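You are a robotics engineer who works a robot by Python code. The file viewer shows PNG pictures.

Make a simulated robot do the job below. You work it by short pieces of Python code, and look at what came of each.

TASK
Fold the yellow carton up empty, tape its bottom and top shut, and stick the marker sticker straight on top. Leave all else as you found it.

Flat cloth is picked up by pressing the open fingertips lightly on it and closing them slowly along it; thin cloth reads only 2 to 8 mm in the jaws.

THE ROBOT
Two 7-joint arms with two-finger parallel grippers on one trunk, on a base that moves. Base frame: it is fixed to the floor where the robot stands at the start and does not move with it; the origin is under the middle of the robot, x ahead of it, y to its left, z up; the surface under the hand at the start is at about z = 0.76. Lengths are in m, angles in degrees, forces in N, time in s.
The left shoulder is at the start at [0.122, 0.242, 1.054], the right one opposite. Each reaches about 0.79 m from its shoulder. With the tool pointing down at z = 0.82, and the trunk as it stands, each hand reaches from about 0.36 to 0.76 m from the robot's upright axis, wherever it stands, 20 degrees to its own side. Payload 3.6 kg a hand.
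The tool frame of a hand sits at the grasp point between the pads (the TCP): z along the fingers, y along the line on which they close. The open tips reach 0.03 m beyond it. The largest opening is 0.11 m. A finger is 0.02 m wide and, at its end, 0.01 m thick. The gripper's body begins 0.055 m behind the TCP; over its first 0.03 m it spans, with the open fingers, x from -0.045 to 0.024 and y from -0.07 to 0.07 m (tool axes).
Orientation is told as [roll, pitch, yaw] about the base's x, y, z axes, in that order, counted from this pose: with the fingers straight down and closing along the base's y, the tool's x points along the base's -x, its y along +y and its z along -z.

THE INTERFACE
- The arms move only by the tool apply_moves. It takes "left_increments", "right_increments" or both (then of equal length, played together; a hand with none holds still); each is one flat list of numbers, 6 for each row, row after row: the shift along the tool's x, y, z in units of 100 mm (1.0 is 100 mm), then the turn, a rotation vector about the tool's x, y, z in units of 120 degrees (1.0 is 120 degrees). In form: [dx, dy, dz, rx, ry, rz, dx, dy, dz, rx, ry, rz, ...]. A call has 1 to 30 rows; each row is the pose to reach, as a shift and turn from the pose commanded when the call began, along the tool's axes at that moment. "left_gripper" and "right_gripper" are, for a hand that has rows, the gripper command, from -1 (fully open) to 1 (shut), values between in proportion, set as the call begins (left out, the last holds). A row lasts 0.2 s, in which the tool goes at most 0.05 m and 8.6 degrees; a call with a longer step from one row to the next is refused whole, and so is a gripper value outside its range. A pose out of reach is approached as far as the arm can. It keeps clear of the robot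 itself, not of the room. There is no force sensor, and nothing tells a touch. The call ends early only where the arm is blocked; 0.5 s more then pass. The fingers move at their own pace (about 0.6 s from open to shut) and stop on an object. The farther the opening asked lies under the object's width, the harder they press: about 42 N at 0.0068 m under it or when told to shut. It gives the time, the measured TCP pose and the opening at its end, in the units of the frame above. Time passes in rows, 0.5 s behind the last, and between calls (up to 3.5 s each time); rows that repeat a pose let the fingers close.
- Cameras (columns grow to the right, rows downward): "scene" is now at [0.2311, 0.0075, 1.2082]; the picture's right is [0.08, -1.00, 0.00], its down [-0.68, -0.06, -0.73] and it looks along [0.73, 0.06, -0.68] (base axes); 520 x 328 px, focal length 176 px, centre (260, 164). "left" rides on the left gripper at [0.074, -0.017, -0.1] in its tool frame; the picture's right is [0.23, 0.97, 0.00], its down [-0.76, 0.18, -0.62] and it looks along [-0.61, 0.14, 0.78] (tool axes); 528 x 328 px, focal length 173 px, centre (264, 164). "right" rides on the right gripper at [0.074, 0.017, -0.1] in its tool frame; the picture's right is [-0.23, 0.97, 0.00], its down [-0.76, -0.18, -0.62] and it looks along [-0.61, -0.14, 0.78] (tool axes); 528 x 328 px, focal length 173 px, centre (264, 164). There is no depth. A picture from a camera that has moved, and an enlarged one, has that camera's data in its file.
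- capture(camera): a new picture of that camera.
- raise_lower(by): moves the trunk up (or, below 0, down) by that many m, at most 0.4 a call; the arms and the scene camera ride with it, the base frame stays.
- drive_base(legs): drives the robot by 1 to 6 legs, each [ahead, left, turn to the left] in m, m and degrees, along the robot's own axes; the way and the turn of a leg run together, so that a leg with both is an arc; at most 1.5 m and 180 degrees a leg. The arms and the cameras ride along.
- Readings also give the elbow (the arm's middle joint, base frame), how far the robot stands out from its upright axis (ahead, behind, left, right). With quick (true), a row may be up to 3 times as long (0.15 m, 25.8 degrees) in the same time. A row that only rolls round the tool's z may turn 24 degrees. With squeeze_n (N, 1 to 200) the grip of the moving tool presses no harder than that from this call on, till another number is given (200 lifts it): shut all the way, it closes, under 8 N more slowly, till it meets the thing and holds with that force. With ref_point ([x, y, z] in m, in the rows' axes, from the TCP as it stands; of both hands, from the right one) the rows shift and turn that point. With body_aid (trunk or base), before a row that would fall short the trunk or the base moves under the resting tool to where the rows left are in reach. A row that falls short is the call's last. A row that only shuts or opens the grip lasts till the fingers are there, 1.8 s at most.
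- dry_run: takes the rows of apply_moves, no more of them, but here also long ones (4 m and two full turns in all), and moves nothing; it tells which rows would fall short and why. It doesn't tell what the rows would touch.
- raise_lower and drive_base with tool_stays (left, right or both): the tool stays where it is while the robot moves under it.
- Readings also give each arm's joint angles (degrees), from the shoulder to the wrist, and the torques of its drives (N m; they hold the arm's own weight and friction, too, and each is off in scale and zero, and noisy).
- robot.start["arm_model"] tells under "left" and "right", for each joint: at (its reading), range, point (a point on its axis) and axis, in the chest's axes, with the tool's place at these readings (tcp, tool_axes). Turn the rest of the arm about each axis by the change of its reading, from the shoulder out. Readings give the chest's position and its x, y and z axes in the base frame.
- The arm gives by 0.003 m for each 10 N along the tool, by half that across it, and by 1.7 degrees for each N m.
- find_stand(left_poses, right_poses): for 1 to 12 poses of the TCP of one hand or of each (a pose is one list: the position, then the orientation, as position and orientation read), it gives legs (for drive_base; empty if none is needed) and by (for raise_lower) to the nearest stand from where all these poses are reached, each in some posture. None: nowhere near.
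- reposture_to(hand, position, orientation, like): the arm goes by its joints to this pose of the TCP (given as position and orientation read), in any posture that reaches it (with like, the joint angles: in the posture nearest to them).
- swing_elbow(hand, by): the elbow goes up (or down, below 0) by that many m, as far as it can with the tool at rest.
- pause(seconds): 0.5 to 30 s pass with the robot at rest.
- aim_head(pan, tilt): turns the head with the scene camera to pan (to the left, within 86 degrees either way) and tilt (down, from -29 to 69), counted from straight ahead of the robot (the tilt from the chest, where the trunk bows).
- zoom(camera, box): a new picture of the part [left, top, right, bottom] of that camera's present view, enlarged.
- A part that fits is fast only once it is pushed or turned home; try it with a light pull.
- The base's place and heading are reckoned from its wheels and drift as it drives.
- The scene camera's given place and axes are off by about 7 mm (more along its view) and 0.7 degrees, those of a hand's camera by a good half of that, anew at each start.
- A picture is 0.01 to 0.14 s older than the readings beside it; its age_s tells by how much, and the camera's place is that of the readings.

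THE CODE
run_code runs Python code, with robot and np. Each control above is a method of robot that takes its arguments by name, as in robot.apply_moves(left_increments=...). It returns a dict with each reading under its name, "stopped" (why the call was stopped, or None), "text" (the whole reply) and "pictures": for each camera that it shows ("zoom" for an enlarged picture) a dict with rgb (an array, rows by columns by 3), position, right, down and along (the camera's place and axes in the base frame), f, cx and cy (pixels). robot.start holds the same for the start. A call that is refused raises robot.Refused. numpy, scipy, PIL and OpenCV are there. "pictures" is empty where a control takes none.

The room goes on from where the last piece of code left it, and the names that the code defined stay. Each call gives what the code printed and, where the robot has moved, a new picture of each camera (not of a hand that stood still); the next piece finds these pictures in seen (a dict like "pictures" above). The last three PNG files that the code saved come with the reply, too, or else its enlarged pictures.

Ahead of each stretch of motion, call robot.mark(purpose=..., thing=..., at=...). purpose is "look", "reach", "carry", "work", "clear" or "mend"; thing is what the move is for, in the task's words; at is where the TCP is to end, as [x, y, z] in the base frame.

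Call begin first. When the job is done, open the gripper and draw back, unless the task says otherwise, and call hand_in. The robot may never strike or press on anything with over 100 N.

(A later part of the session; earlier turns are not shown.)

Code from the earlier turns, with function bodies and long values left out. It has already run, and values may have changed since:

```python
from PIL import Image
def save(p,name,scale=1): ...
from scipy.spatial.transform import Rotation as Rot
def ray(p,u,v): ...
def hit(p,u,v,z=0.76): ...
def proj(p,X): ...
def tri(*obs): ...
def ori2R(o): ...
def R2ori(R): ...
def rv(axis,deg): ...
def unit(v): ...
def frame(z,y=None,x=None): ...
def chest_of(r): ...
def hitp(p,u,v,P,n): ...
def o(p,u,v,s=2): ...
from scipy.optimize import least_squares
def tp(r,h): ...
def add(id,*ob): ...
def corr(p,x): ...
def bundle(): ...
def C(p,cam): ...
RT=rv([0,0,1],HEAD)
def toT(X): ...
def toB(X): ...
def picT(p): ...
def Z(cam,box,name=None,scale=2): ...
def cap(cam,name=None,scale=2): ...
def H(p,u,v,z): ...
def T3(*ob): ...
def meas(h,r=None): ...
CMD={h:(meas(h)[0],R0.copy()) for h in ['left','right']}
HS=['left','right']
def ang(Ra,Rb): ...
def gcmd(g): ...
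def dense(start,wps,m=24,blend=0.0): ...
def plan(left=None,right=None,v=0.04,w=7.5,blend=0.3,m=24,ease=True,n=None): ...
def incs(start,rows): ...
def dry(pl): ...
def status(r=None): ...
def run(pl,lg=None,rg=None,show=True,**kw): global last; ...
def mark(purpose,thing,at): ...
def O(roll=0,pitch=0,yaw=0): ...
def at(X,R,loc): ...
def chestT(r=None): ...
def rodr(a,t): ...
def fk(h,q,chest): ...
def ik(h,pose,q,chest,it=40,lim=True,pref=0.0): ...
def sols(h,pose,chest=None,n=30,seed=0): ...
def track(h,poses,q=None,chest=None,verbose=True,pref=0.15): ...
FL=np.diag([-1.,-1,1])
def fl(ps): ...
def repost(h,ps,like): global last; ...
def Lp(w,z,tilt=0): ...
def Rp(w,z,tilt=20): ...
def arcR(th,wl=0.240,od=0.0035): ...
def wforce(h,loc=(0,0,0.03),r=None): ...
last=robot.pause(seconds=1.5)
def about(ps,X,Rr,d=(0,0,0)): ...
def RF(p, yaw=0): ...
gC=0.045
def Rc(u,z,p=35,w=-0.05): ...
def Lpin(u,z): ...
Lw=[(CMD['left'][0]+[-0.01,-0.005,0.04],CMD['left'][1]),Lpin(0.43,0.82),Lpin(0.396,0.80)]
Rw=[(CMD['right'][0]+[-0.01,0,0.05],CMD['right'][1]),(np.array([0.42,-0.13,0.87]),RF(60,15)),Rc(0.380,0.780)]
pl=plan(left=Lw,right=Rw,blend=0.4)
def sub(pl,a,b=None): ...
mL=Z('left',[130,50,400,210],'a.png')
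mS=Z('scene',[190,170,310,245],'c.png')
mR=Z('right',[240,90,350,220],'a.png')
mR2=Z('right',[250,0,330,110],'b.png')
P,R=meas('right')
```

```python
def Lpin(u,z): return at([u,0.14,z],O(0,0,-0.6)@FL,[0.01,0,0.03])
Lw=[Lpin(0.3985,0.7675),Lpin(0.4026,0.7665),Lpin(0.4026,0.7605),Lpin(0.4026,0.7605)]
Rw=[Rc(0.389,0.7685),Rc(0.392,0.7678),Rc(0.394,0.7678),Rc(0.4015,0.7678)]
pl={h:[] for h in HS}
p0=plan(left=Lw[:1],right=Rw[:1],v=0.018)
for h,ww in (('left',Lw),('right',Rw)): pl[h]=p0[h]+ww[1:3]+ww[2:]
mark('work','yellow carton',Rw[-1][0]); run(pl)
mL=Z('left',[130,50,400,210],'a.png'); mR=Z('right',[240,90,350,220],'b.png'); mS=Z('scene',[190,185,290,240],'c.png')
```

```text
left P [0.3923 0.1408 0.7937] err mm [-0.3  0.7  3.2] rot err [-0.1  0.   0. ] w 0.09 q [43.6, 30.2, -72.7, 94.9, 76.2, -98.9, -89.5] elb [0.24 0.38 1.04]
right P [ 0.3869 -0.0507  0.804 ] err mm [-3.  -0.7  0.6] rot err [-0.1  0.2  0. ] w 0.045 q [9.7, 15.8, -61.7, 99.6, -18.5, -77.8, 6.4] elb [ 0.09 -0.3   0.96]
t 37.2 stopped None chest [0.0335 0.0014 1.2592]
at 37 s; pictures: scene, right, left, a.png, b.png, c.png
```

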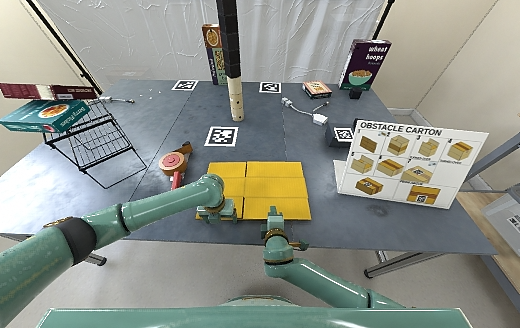

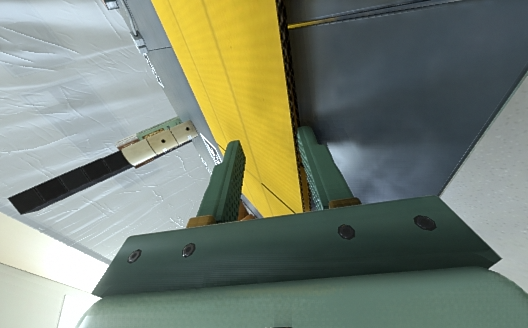

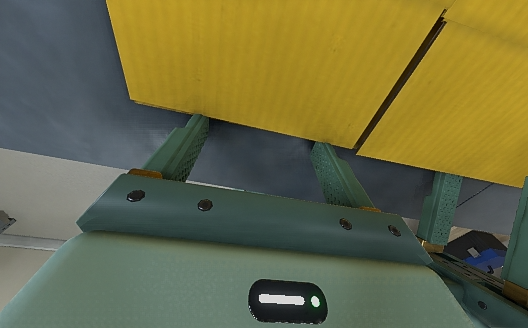

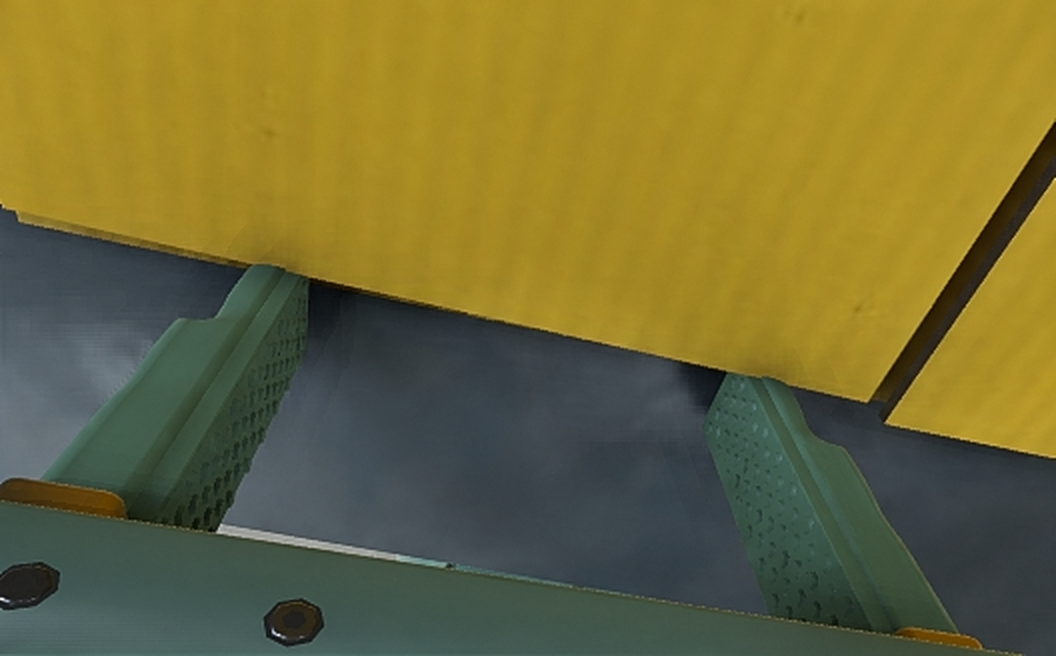

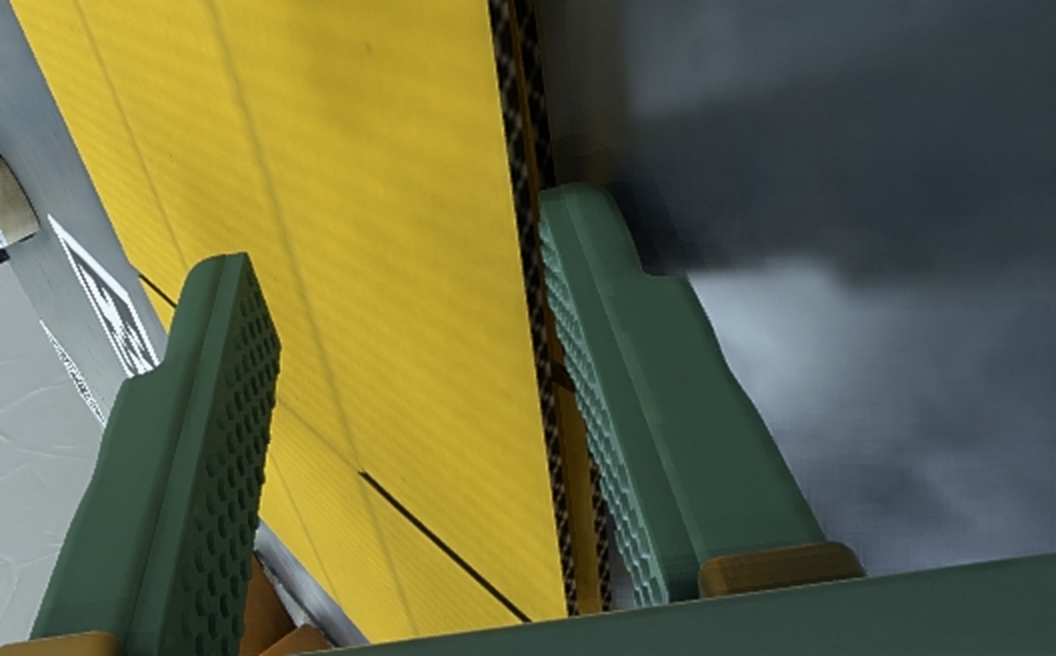

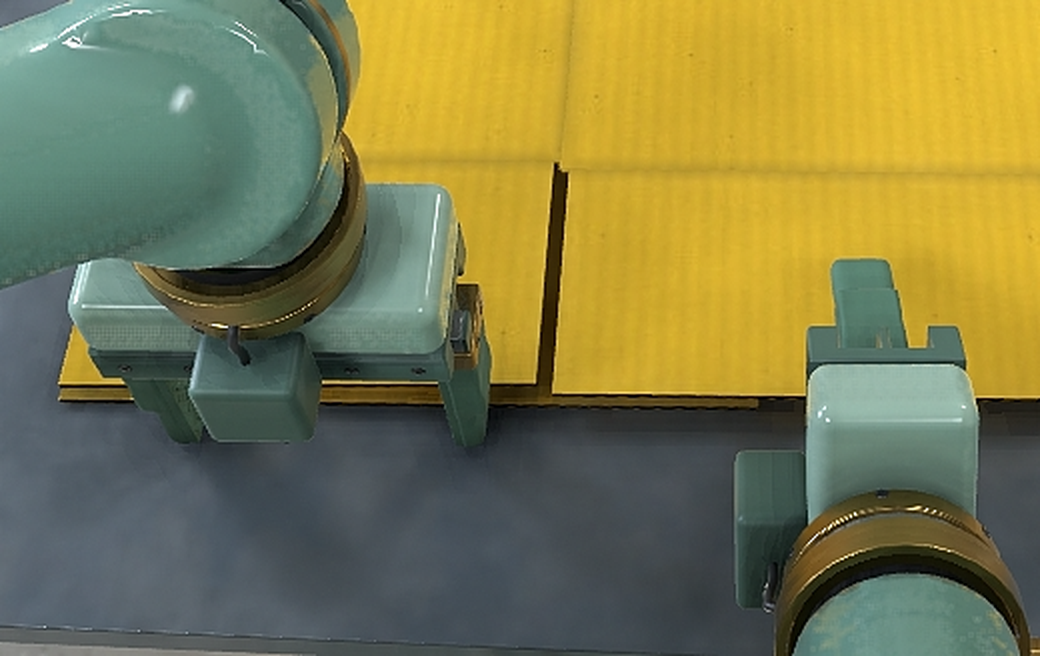

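```python
mR=Z('right',[275,108,325,148],'a.png'); mL=Z('left',[415,150,495,200],'b.png')
print(wforce('right'),last['right_joint torques'])
P,R=meas('right')
for loc in ([.01,gC/2,.03],[-.01,gC/2,.03]): print(P+R@np.array(loc),proj(mR,P+R@np.array(loc))*2,proj(mL,P+R@np.array(loc))*2)
for u in (0.395,0.397,0.399):
    print(u,[ (z,np.round(proj(mR,[u,-0.06,z])*2)) for z in (0.774,0.7705)],np.round(proj(mL,[u,-0.05,0.774])*2))
```

```text
[ 2.0184 -0.2257  2.8603] [7.58, -2.62, 2.64, 4.17, -0.69, -0.12, -0.02]
[ 0.3984 -0.0607  0.7683] [435.971  309.4118] [674.9002 282.796 ]
[ 0.3984 -0.0407  0.7683] [481.7174 655.04  ] [449.4671 239.1207]
0.395 [(0.774, array([399., 395.])), (0.7705, array([454., 362.]))] [581. 346.]
0.397 [(0.774, array([370., 383.])), (0.7705, array([425., 351.]))] [606. 326.]
0.399 [(0.774, array([341., 372.])), (0.7705, array([396., 340.]))] [632. 306.]
at 37 s; pictures: a.png, b.png
```

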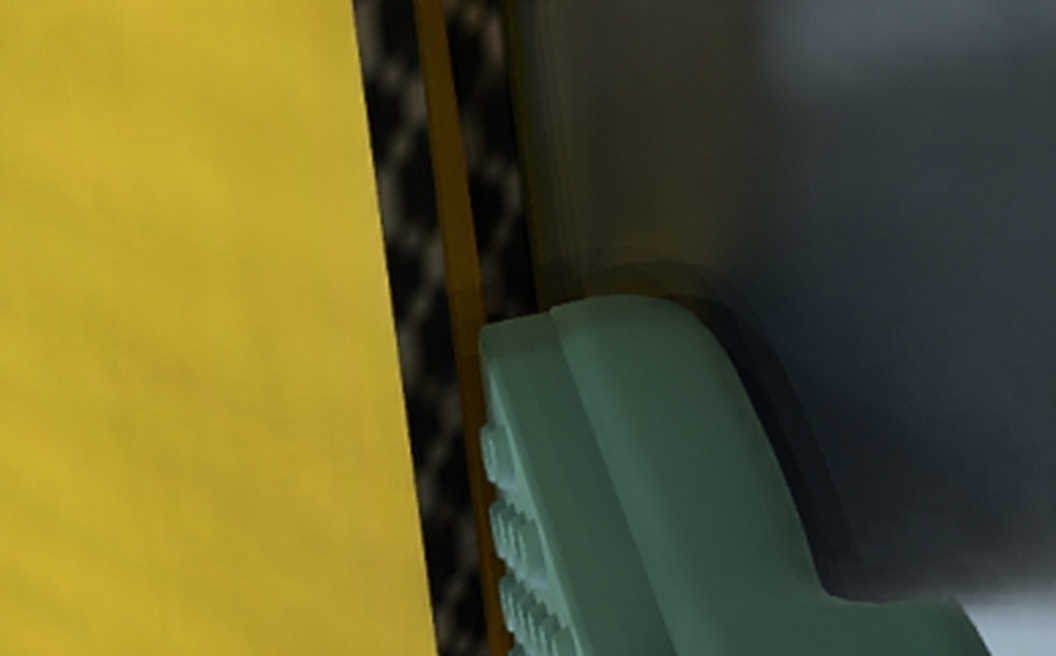

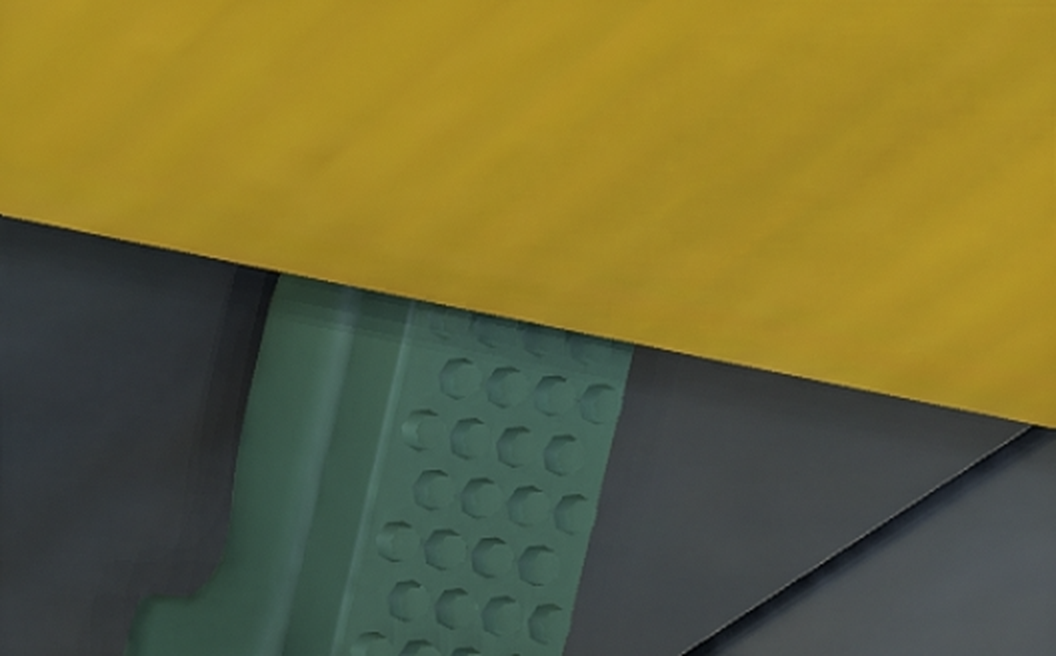

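```python
for h in HS:
    p=last['pictures'][h] if h in last['pictures'] else None
    if p is not None:
        P,R=tp(last,h); print(h,R.T@(p['position']-P),R.T@p['right'],R.T@p['along'])
MOUNT={}
for h in HS:
    p=last['pictures'][h]; P,R=tp(last,h); MOUNT[h]=(R.T@(p['position']-P),R.T@np.array([p['right'],p['down'],p['along']]).T)
def now(h):
    p=robot.capture(camera=h)['pictures'][h]; M=np.array([p['right'],p['down'],p['along']]).T@MOUNT[h][1].T
    U,_,Vt=np.linalg.svd(M);R=U@Vt; return toT(p['position']-R@MOUNT[h][0]),RT.T@R
print(now('right')[0],CMD['right'][0],now('left')[0],CMD['left'][0])
pl=plan(right=[Rc(0.4025,0.7715),Rc(0.4045,0.790)],v=0.007,blend=0)
mark('work','yellow carton',pl['right'][-1][0]); run(pl)
mL=cap('left','a.png'); mR=Z('right',[200,60,380,220],'b.png'); mS=Z('scene',[190,152,320,235],'c.png')
```

```text
Traceback (most recent call last):
  File "code39", line 8, in <module>
    p=last['pictures'][h]; P,R=tp(last,h); MOUNT[h]=(R.T@(p['position']-P),R.T@np.array([p['right'],p['down'],p['along']]).T)
      ~~~~~~~~~~~~~~~~^^^
KeyError: 'left'
at 37 s; pictures: none, as the robot has not moved
```

```python
MOUNT={}
for h in HS:
    p=robot.start['pictures'][h]; P,R=tp(robot.start,h); MOUNT[h]=(R.T@(p['position']-P),R.T@np.array([p['right'],p['down'],p['along']]).T); print(MOUNT[h][0])
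def now(h):
    p=robot.capture(camera=h)['pictures'][h]; M=np.array([p['right'],p['down'],p['along']]).T@MOUNT[h][1].T
    U,_,Vt=np.linalg.svd(M);R=U@Vt; return toT(p['position']-R@MOUNT[h][0]),RT.T@R
print(now('right')[0],CMD['right'][0],now('left')[0],CMD['left'][0])
pl=plan(right=[Rc(0.4025,0.7715),Rc(0.4045,0.790)],v=0.007,blend=0)
mark('work','yellow carton',pl['right'][-1][0]); run(pl)
mL=cap('left','a.png'); mR=Z('right',[200,60,380,220],'b.png'); mS=Z('scene',[190,152,320,235],'c.png')
```

```text
[ 0.0727 -0.0189 -0.101 ]
[ 0.0722  0.0192 -0.0986]
[ 0.3856 -0.0517  0.805 ] [ 0.3898 -0.05    0.8034] [0.394  0.1373 0.793 ] [0.3926 0.1401 0.7905]
left P [0.3942 0.1386 0.7942] err mm [ 1.6 -1.5  3.7] rot err [-0.  -0.3  0.3] w 0.0899 q [43.5, 30.2, -72.7, 95.0, 75.8, -98.8, -89.2] elb [0.24 0.38 1.04]
right P [ 0.3921 -0.0505  0.8241] err mm [-0.8 -0.5 -1.5] rot err [-0.   0.1  0.1] w 0.0451 q [10.3, 16.2, -61.1, 103.4, -15.6, -80.8, 4.6] elb [ 0.09 -0.3   0.95]
t 38.5 stopped None chest [0.0336 0.0014 1.2606]
at 39 s; pictures: scene, right, a.png, b.png, c.png
```

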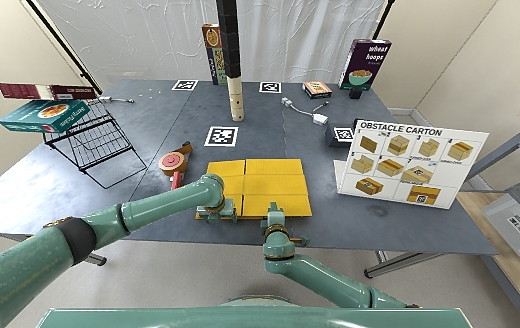

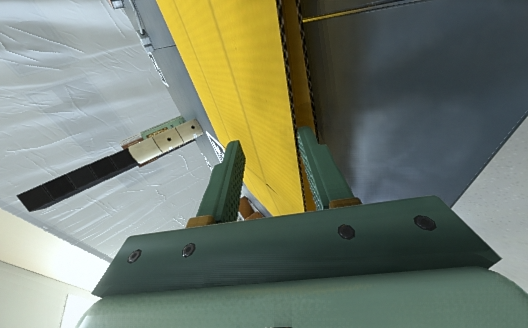

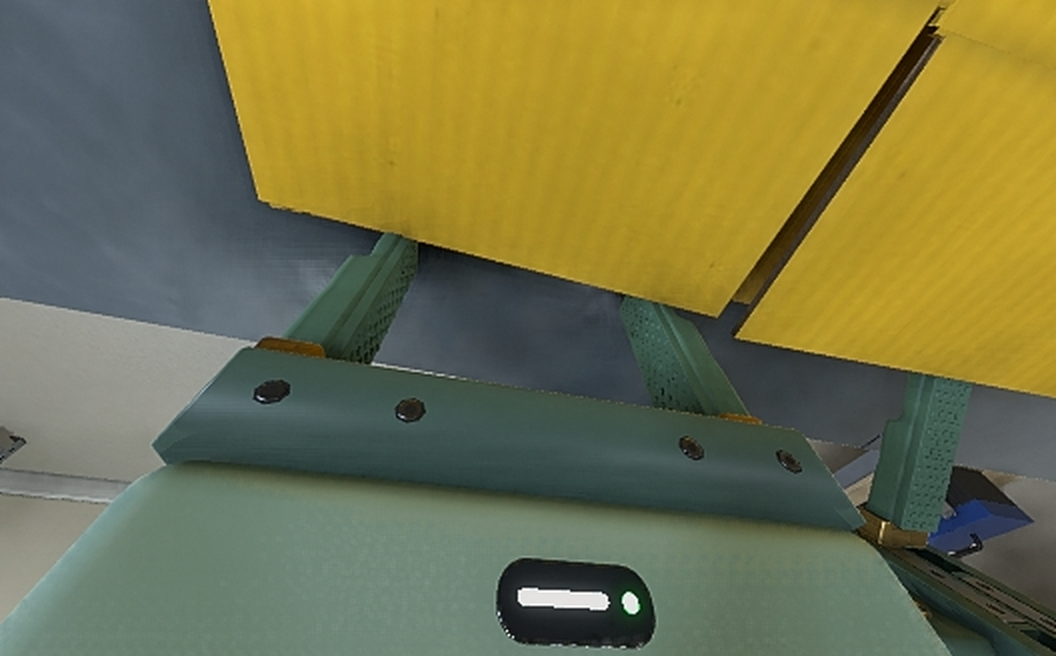

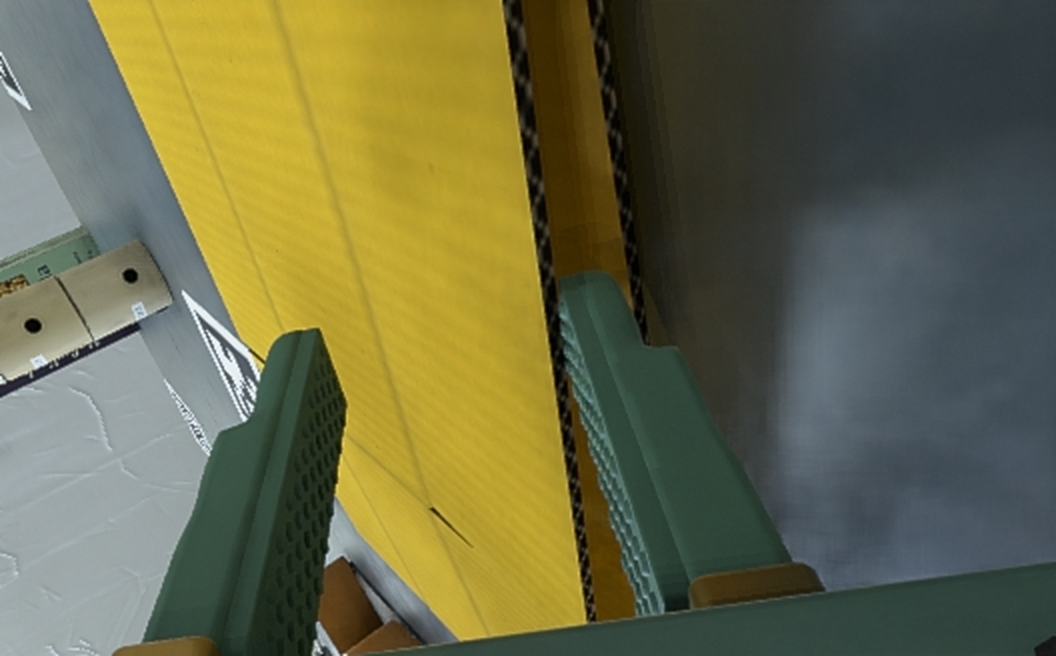

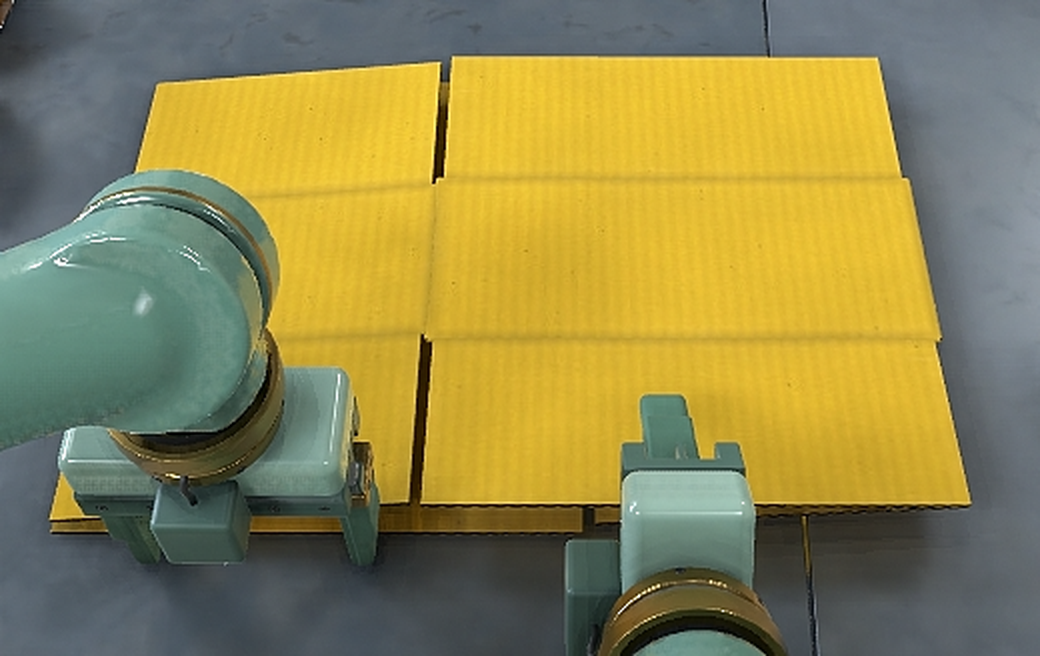

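```python
pl=plan(right=[Rc(0.420,0.806,18,-0.058),Rc(0.448,0.821,3,-0.098)],v=0.012,w=5)
dry(pl)
mark('reach','yellow carton',pl['right'][-1][0]); run(pl)
mR=cap('right','a.png'); mS=Z('scene',[180,140,330,240],'b.png')
```

```text
DRY 9 every row is in reach
left P [0.3947 0.1383 0.7942] err mm [ 2.1 -1.8  3.7] rot err [-0.  -0.3  0. ] w 0.0901 q [43.5, 30.2, -72.7, 95.0, 75.7, -98.8, -89.5] elb [0.24 0.38 1.04]
right P [ 0.4189 -0.0981  0.8448] err mm [-0.3 -0.1 -0.2] rot err [0.2 0.4 0.2] w 0.0453 q [12.0, 22.4, -66.6, 91.2, -58.1, -74.3, 37.5] elb [ 0.1  -0.34  0.96]
t 40.7 stopped None chest [0.034  0.0013 1.2606]
at 41 s; pictures: scene, right, a.png, b.png
```

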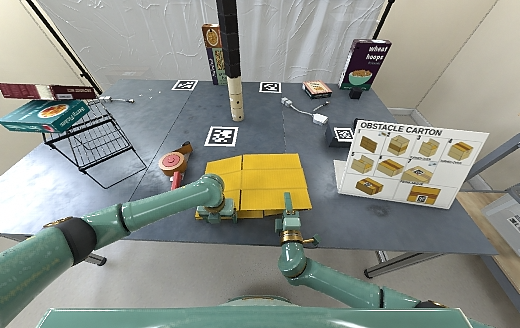

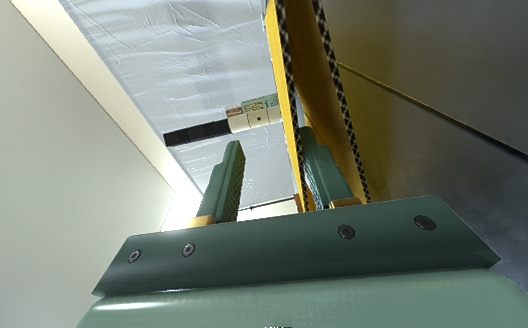

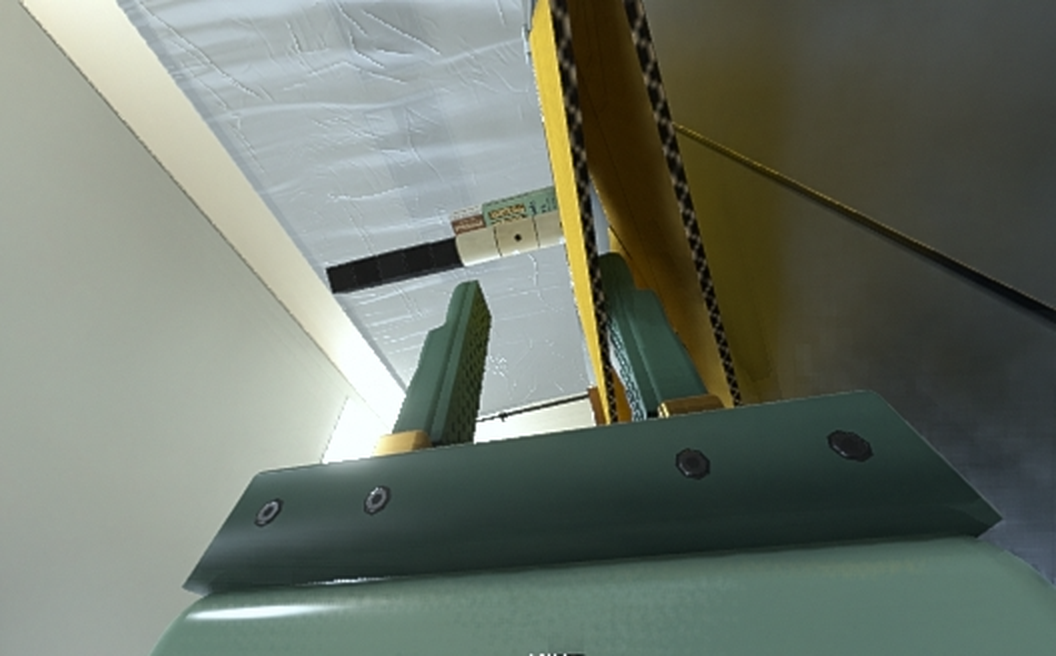

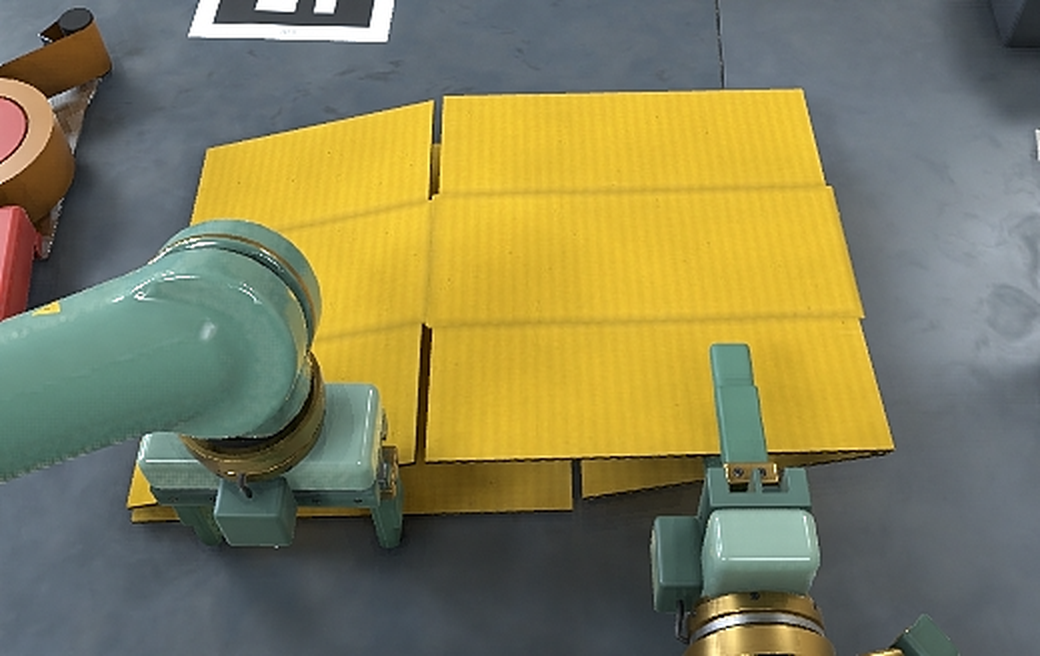

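```python
Rg=(CMD['right'][0]+[0.002,0.003,-0.010],RF(1,1))
mark('reach','yellow carton',Rg[0]); run({'right':[Rg,Rg,Rg]},rg=1)
m1=Z('scene',[180,140,330,240],'a.png')
Lw=[Lpin(0.392,0.775),Lpin(0.37,0.80),(np.array([0.33,0.26,0.93]),O(0,0,0)@FL)]
pl=plan(left=Lw,v=0.03)
mark('clear','yellow carton',Lw[-1][0]); run(pl)
mR=cap('right','b.png'); mS=Z('scene',[180,140,330,240],'c.png')
```

```text
left P [0.3936 0.1391 0.7937] err mm [ 1.  -1.   3.2] rot err [ 0.3 -0.5 -0.2] w 0.0901 q [43.6, 30.1, -72.8, 94.9, 75.7, -99.0, -89.4] elb [0.24 0.38 1.04]
right P [ 0.4219 -0.0941  0.8337] err mm [ 0.7  0.9 -1.3] rot err [0.1 0.2 0.5] w 0.0026 q [12.9, 21.2, -67.7, 86.3, -62.4, -74.3, 42.6] elb [ 0.1  -0.33  0.96]
t 41.3 stopped None chest [0.0339 0.0011 1.2606]
left P [0.3291 0.2599 0.9284] err mm [-0.9 -0.1 -1.6] rot err [-0.3 -0.2 -0.3] w 0.0901 q [48.4, 62.1, -67.2, 129.8, 95.4, -106.2, -82.6] elb [0.18 0.51 1.14]
right P [ 0.4221 -0.0939  0.8336] err mm [ 0.9  1.1 -1.4] rot err [-0.2  0.3  0. ] w 0.0026 q [12.8, 21.1, -67.6, 86.3, -62.2, -74.4, 42.2] elb [ 0.1  -0.33  0.96]
t 43.4 stopped None chest [0.0335 0.0008 1.2606]
at 43 s; pictures: scene, right, left, a.png, b.png, c.png
```

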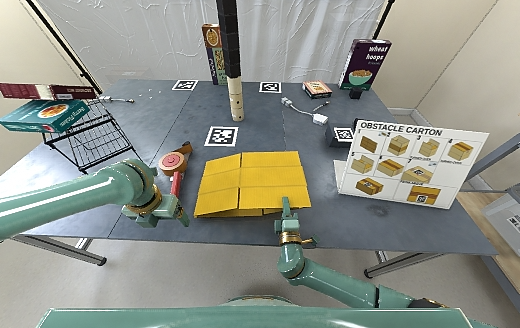

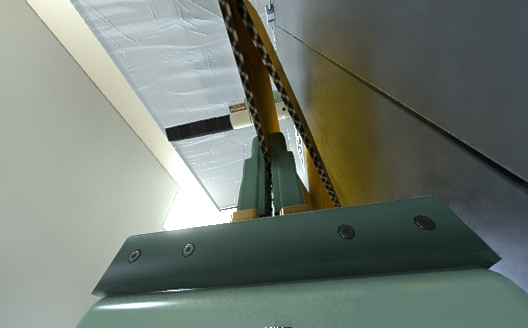

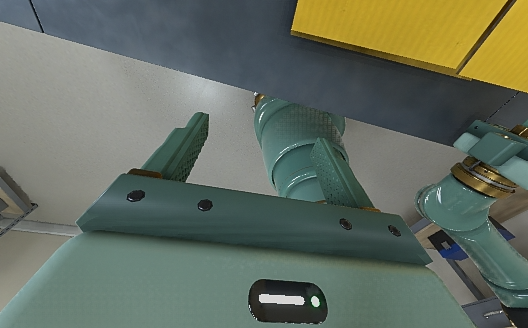

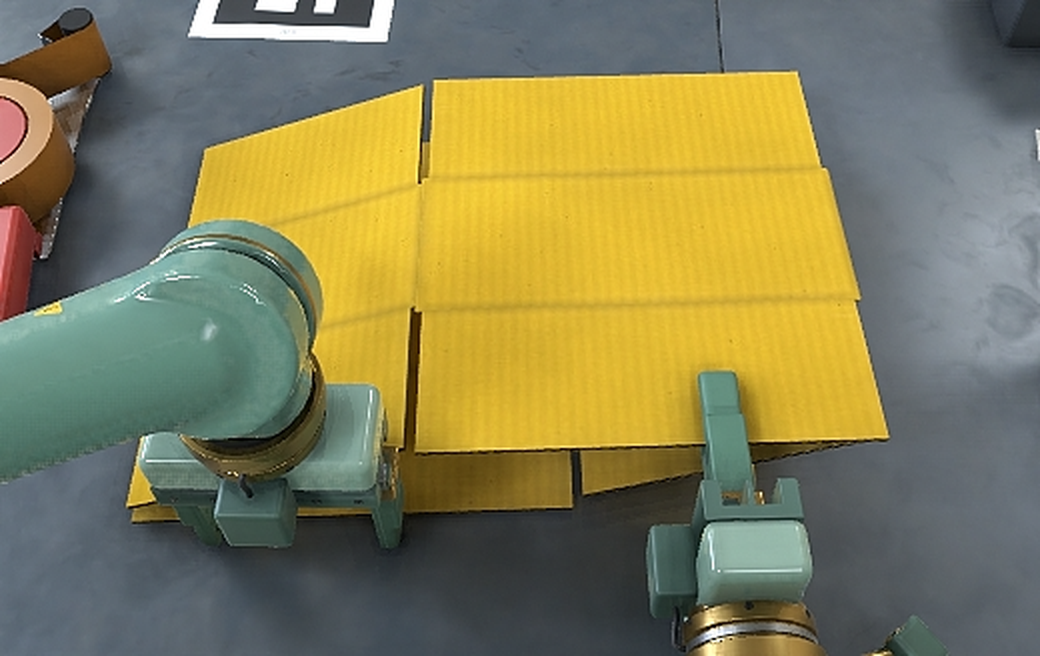

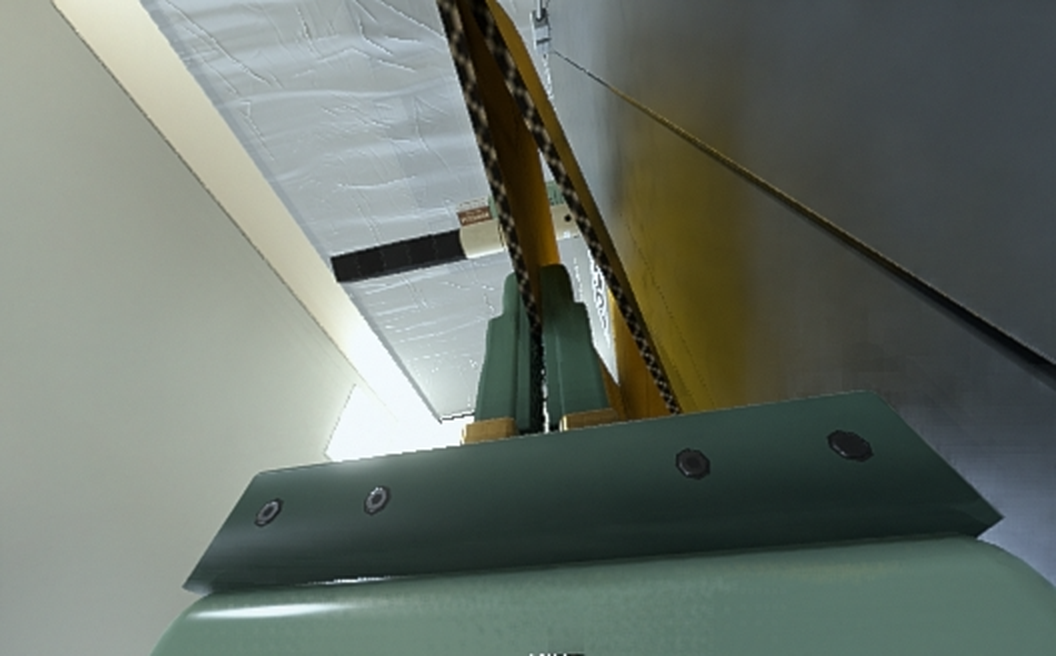

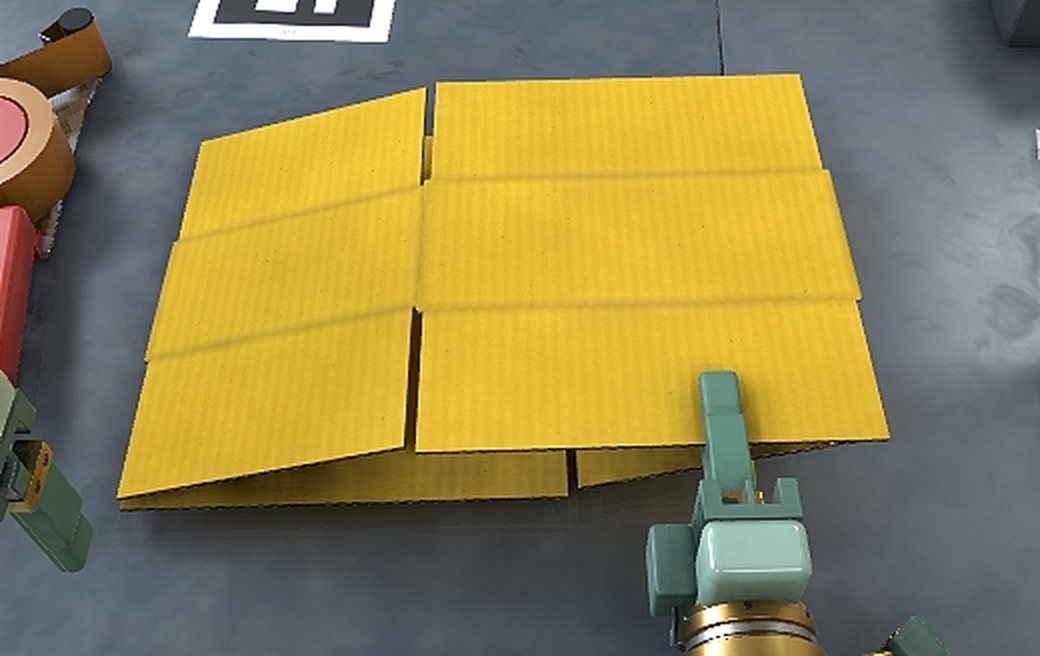

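```python
P,R=meas('right')
for n,(u,v) in dict(Cnl=(416,451),Cnr=(889,438),Cfl=(436,83),Cfr=(799,74)).items():
    X=H(mS,u,v,0.8352); print(n,X,R.T@(X-P))
# upright: tool down, closing ahead-back, camera on the right
Rup=frame([0,0,-1],x=[0,-1,0])
Rw=[(np.array([0.43,-0.092,0.88]),RF(8,1)),(np.array([0.47,-0.085,0.99]),RF(42)),(np.array([0.52,-0.08,1.045]),RF(72)),(np.array([0.55,-0.08,1.04]),Rup)]
Lw=[(np.array([0.33,0.28,0.99]),O(0,0,-10)@FL),(np.array([0.35,0.29,1.06]),O(0,0,-30)@FL),(np.array([0.40,0.27,1.11]),O(0,0,-55)@FL),(np.array([0.47,0.23,1.11]),O(0,0,-70)@FL)]
track('right',Rw); track('left',Lw)
Lw2=[(a,O(0,0,y)@FL) for (a,_),y in zip(Lw,(20,50,85,110))]
track('left',Lw2)
```

```text
Cnl [0.4085 0.0707 0.8352] [-0.1649 -0.0019 -0.0106]
Cnr [ 0.416  -0.183   0.8352] [ 0.0889 -0.0011 -0.0078]
Cfl [0.68   0.0774 0.8352] [-0.1666 -0.0081  0.2609]
Cfr [ 0.6889 -0.1726  0.8352] [ 0.0835 -0.0073  0.2652]
right 0 [ 12  24 -63 101 -47 -72  23] err 0.000 margin 42 elb [ 0.1  -0.34  0.97]
right 1 [  20    7  -38  121   21 -110  -18] err 0.000 margin 23 elb [ 0.16 -0.26  0.96]
right 2 [  40  -23   -9   97   50 -160  -14] err 0.000 margin 0 elb [ 0.24 -0.12  1.04]
right 3 [  57  -23   18   73   34 -164  -21] err 0.136 margin 0 elb [ 0.3  -0.13  1.1 ]
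left 0 [  60   68  -68  134  109 -110  -92] err 0.000 margin 10 elb [0.17 0.52 1.19]
left 1 [  75   69  -70  131  126 -118 -110] err 0.000 margin 10 elb [0.18 0.53 1.22]
left 2 [  91   60  -77  120  136 -123 -133] err 0.000 margin 15 elb [0.23 0.5  1.25]
left 3 [  90   46  -76  103  133 -126 -149] err 0.000 margin 22 elb [0.29 0.45 1.25]
left 0 [  61   69  -69  134  109 -109  -62] err 0.000 margin 10 elb [0.17 0.52 1.19]
left 1 [  81   70  -76  131  125 -115  -32] err 0.000 margin 10 elb [0.18 0.53 1.23]
left 2 [ 102   61  -90  120  134 -115    2] err 0.000 margin 14 elb [0.23 0.5  1.28]
left 3 [ 104   47  -95  103  132 -110   21] err 0.000 margin 27 elb [0.28 0.45 1.29]
at 43 s; pictures: none, as the robot has not moved
```

```python
pl=plan(left=Lw,right=Rw,blend=0.5,w=6.5)
dry(pl)
for q,e in sols('right',Rw[-1]): print(np.round(q),e)
```

```text
DRY 15 every row is in reach
[ 100.   15. -103.   71. -111.   96.  115.] [ 0.3609 -0.2943  1.2763]
[  88.   16.  -83.   71.  119. -113.    1.] [ 0.3587 -0.2971  1.2227]
[ 64.   2. -38.  71. 146. 161.  58.] [ 0.3326 -0.2351  1.1184]
at 43 s; pictures: scene
```

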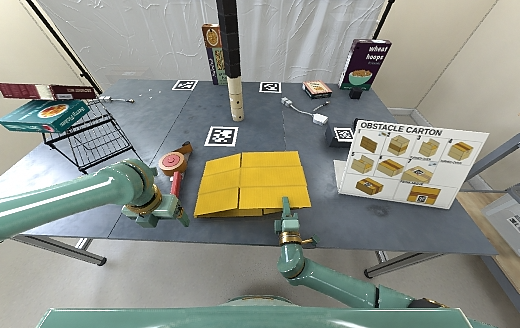

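```python
Rw=[(np.array([0.43,-0.092,0.91]),RF(8,1)),(np.array([0.47,-0.085,1.025]),RF(42)),(np.array([0.52,-0.08,1.07]),RF(72)),(np.array([0.55,-0.08,1.05]),Rup)]
Lw=[(np.array([0.33,0.28,1.0]),O(0,0,-10)@FL),(np.array([0.35,0.29,1.09]),O(0,0,-30)@FL),(np.array([0.42,0.27,1.14]),O(0,0,-55)@FL),(np.array([0.50,0.215,1.125]),O(0,0,-71)@FL)]
pl=plan(left=Lw,right=Rw,blend=0.5,w=6.0)
print([round(float((P+R@np.array([0,0.08,0.27]))[2]),3) for P,R in pl['right']])
mark('carry','yellow carton',Rw[-1][0]); run(pl,lg=gcmd(0.045))
mS=Z('scene',[150,60,350,230],'a.png'); mL=cap('left','b.png'); mR=cap('right','c.png')
```

```text
[0.762, 0.78, 0.783, 0.783, 0.781, 0.779, 0.778, 0.777, 0.777, 0.777, 0.778, 0.779, 0.78, 0.781, 0.781, 0.78, 0.78]
left P [0.4997 0.2156 1.1253] err mm [-0.3  0.6  0.3] rot err [ 0.2 -0.   0.2] w 0.0446 q [83.2, 37.8, -62.6, 94.6, 138.2, -143.6, -141.1] elb [0.31 0.42 1.22]
right P [ 0.5506 -0.0809  1.0494] err mm [ 0.6 -0.9 -0.6] rot err [0.1 0.  0. ] w 0.0026 q [77.7, 12.9, -63.7, 71.3, 114.3, -131.8, 9.5] elb [ 0.35 -0.28  1.18]
t 49.1 stopped None chest [0.0345 0.0008 1.263 ]
at 49 s; pictures: scene, right, left, a.png, b.png, c.png
```

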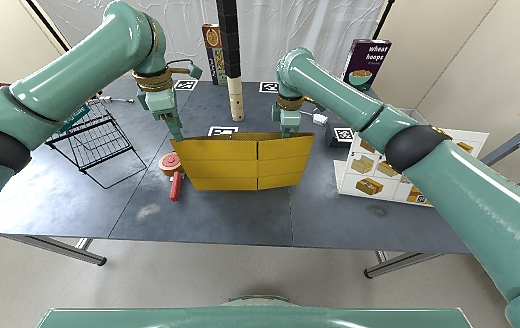

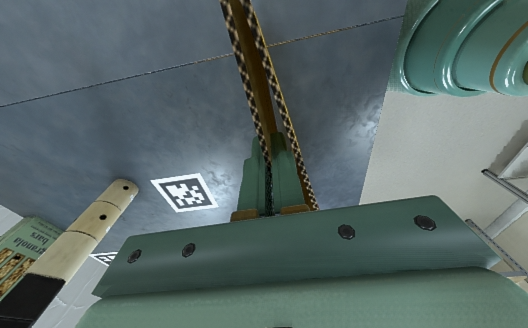

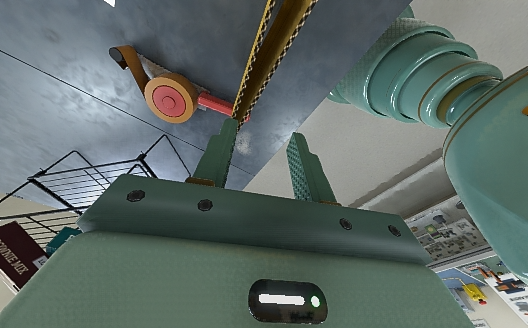

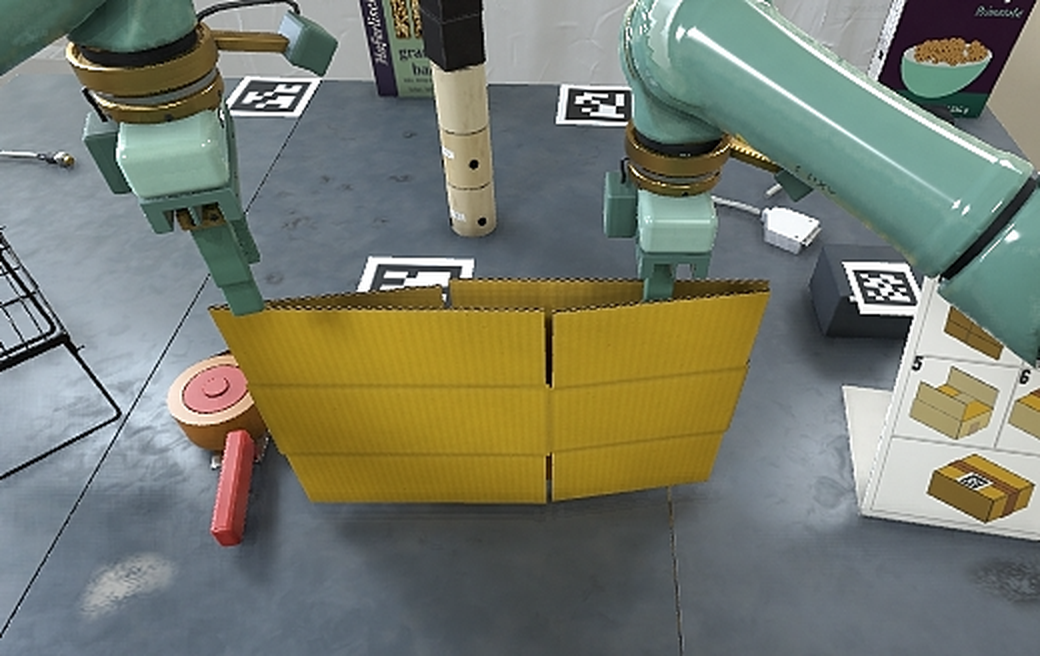

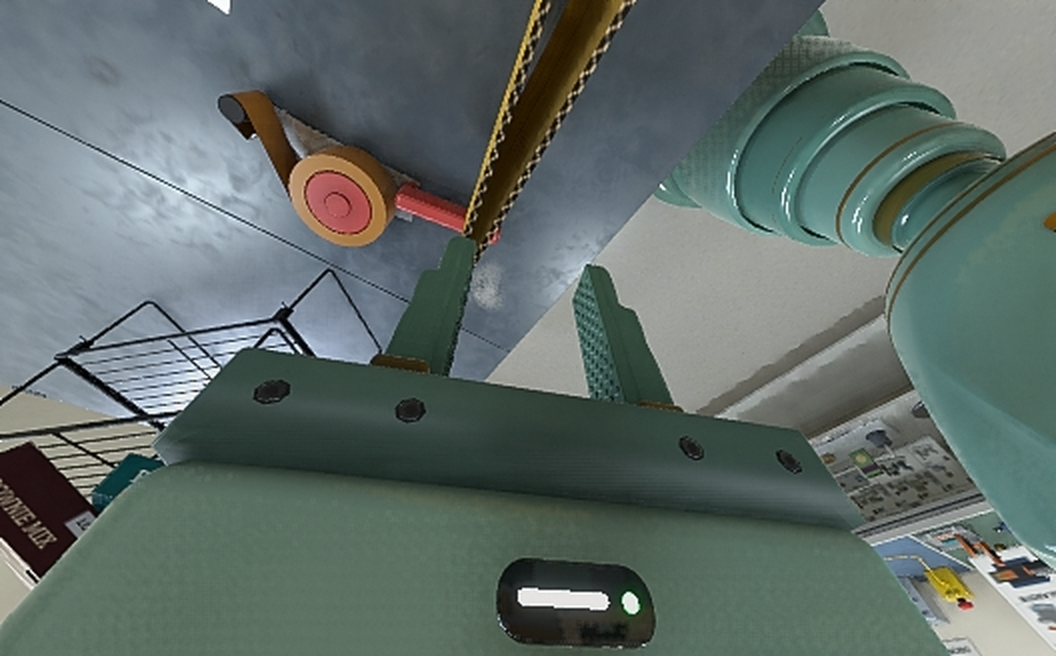

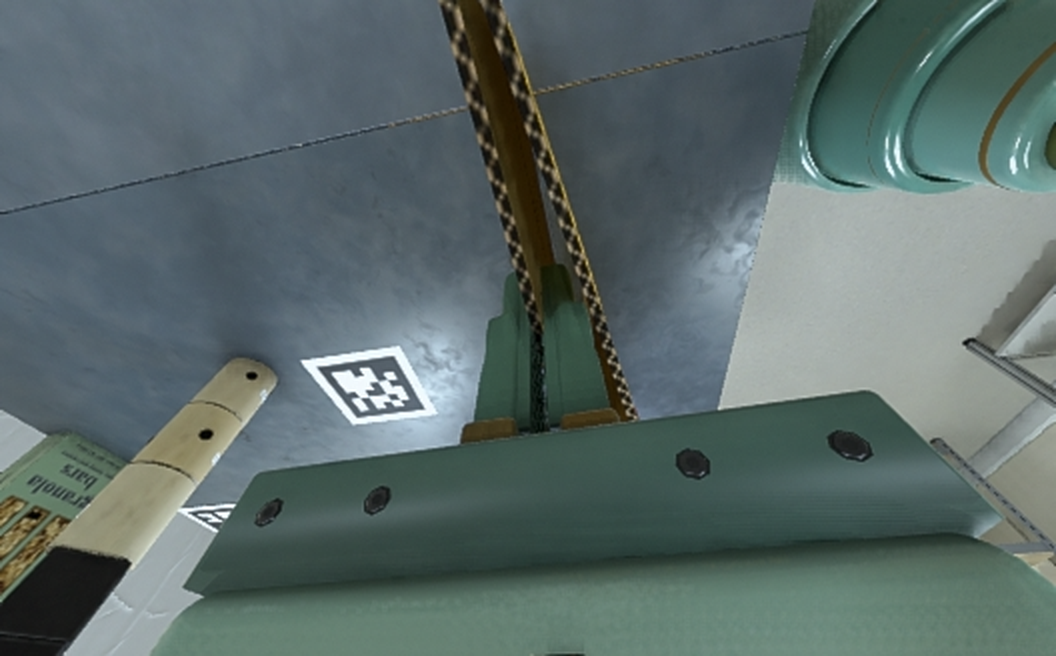

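```python
Lh,Wh,Tk=0.260,0.178,0.0035
FN=['At','Bt','Ct','Dt','Ab','Bb','Cb','Db']
def cpt(M,face,end,lev,out=1.0,frac=1.0):
    th=np.radians(M['th']); d=Wh*np.array([-np.sin(th),np.cos(th),0])
    c={'AC':np.array([Wh/2,Lh/2,0]),'BC':np.array([Wh/2,-Lh/2,0])}; c['AD']=c['AC']+d; c['BD']=c['BC']+d
    ends={'A':'CD','B':'DC','C':'BA','D':'AB'}[face]
    p0=c[''.join(sorted(face+ends[0]))];p1=c[''.join(sorted(face+ends[1]))]
    e=unit(p1-p0); n=np.cross(e,[0,0,1]); ins=0.003 if (lev[1]=='t' or lev.endswith('f')) else 0.0
    if end==ends[0]: p=p0+ins*e
    elif end==ends[1]: p=p1-ins*e
    else: p=p0+(p1-p0)*end
    sg=1 if lev[0]=='t' else -1; hh=0.051 if face in 'CD' else 0.0475
    p=p+np.array([0,0,sg*hh]); up=np.array([0,0,sg*1.])
    if lev[1]=='t':
        a=np.radians(M['f'][face+lev[0]]); p=p+frac*0.0905*(np.cos(a)*up-np.sin(a)*n)+out*Tk*(np.cos(a)*n+np.sin(a)*up)
    else: p=p+out*Tk*n
    return M['p']+M['R']@p
def newM(p,th=90,R=None,**f): return {'p':np.array(p,float),'R':np.eye(3) if R is None else R,'th':th,'f':{k:f.get(k,0.) for k in FN}}
def fitM(M0,obs,sp=0.05,sr=10,sth=20,sf=1.0,free=(),extra=None,tilt=None):
    def mk(x): return {'p':M0['p']+x[:3],'R':Rot.from_rotvec(np.radians(x[3:6])).as_matrix()@M0['R'],'th':M0['th']+x[6],'f':{k:M0['f'][k]+x[7+i] for i,k in enumerate(FN)}}
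    sfs=np.array([40. if k in free else sf for k in FN]); sps=np.ones(3)*sp; srs=np.array([tilt or sr,tilt or sr,sr])
    def res(x):
        M=mk(x);o_=[]
        for p,u,v,key in obs:
            X=cpt(M,*key); dist=(X-p['position'])@p['along']; o_+=list((proj(p,X)*2-[u,v])*dist/(2*p['f'])/0.0012)
        o_+=list(x[:3]/sps)+list(x[3:6]/srs)+[x[6]/sth]+list(x[7:]/sfs)
        if extra: o_+=list(extra(M))
        return np.array(o_)
    so=least_squares(res,np.zeros(15),x_scale=np.r_[[.01]*3,[1]*12],loss='soft_l1'); M=mk(so.x)
    print('fit p',M['p'],'rot',np.round(Rot.from_matrix(M['R']).as_euler('xyz',degrees=True),1),'th %.1f'%M['th'],{k:round(v,1) for k,v in M['f'].items()})
    print('res',np.round(np.linalg.norm(res(so.x)[:2*len(obs)].reshape(-1,2),axis=1)*1.2,1)); return M
from PIL import ImageDraw
def overlay(p,M,name,extra=()):
    im=Image.fromarray(p['rgb']);im=im.resize((im.width*2,im.height*2),Image.LANCZOS);dr=ImageDraw.Draw(im)
    for face,ends in {'A':'CD','B':'DC','C':'BA','D':'AB'}.items():
        for lv in (('tc','bc'),('tcf','tt'),('bcf','bt')):
            q=[cpt(M,face,ends[0],lv[0]),cpt(M,face,ends[1],lv[0]),cpt(M,face,ends[1],lv[1]),cpt(M,face,ends[0],lv[1])]
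            if min((x-p['position'])@p['along'] for x in q)<0.02: continue
            q=[tuple(proj(p,x)*2) for x in q]; dr.line(q+q[:1],fill=(255,0,255),width=1)
    for x in extra:
        u,v=proj(p,x)*2; dr.ellipse([u-3,v-3,u+3,v+3],outline=(255,0,0))
    im.save(name)
P,R=meas('right')
M=newM([0.55-0.09,-0.045,0.925],11)
obs=[(mS,209,309,('D','A','tt')),(mS,544,312,('D','B','tt')),(mS,552,314,('B','D','tt')),(mS,769,291,('B','C','tt')),(mS,311,501,('D','A','bt')),(mS,546,503,('D','B','bt')),(mS,552,500,('B','D','bt')),(mS,709,481,('B','C','bt')),(mS,451,281,('C','A','tt',0)),(mS,441,289,('A','C','tt',0)),(mS,548,387,('D','B','tc')),(mS,548,454,('D','B','bc'))]
def gripC(M,h='right',face='C'):
    P,R=meas(h); a=cpt(M,face,0.,'tt',0.5);b=cpt(M,face,1.,'tt',0.5);c=cpt(M,face,.5,'tt',0.5,0.2)
    return [((x-P)@R[:,1])/0.002 for x in (a,b,c)]
M=fitM(M,obs,extra=gripC)
overlay(mS,M,'a.png');overlay(mL,M,'b.png')
for k in [('A','C','tt',.5),('A','D','tt',.5),('D','A','tt',.5),('C','A','tt',.5),('C','B','tt',.5),('C','A','bt'),('C','B','bt'),('D','A','bt'),('D','B','bt')]: print(k,cpt(M,*k))
```

```text
fit p [ 0.4608 -0.0391  0.9143] rot [ 0.4 -1.1 -0.1] th 8.6 {'At': np.float64(0.7), 'Bt': np.float64(0.1), 'Ct': np.float64(-1.0), 'Dt': np.float64(-0.7), 'Ab': np.float64(0.0), 'Bb': np.float64(-0.2), 'Cb': np.float64(0.0), 'Db': np.float64(-0.4)}
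res [0.2 0.7 1.1 1.1 0.4 0.6 0.4 3.  3.7 1.8 0.7 1.1]
('A', 'C', 'tt', 0.5) [0.5475 0.0927 1.055 ]
('A', 'D', 'tt', 0.5) [0.5223 0.2629 1.0557]
('D', 'A', 'tt', 0.5) [0.5184 0.2627 1.0591]
('C', 'A', 'tt', 0.5) [0.5506 0.0866 1.0584]
('C', 'B', 'tt', 0.5) [ 0.5501 -0.1673  1.0566]
('C', 'A', 'bt') [0.5563 0.0887 0.7755]
('C', 'B', 'bt') [ 0.5557 -0.1653  0.7737]
('D', 'A', 'bt') [0.5225 0.2648 0.7762]
('D', 'B', 'bt') [0.5219 0.0108 0.7743]
at 49 s; pictures: a.png, b.png
```

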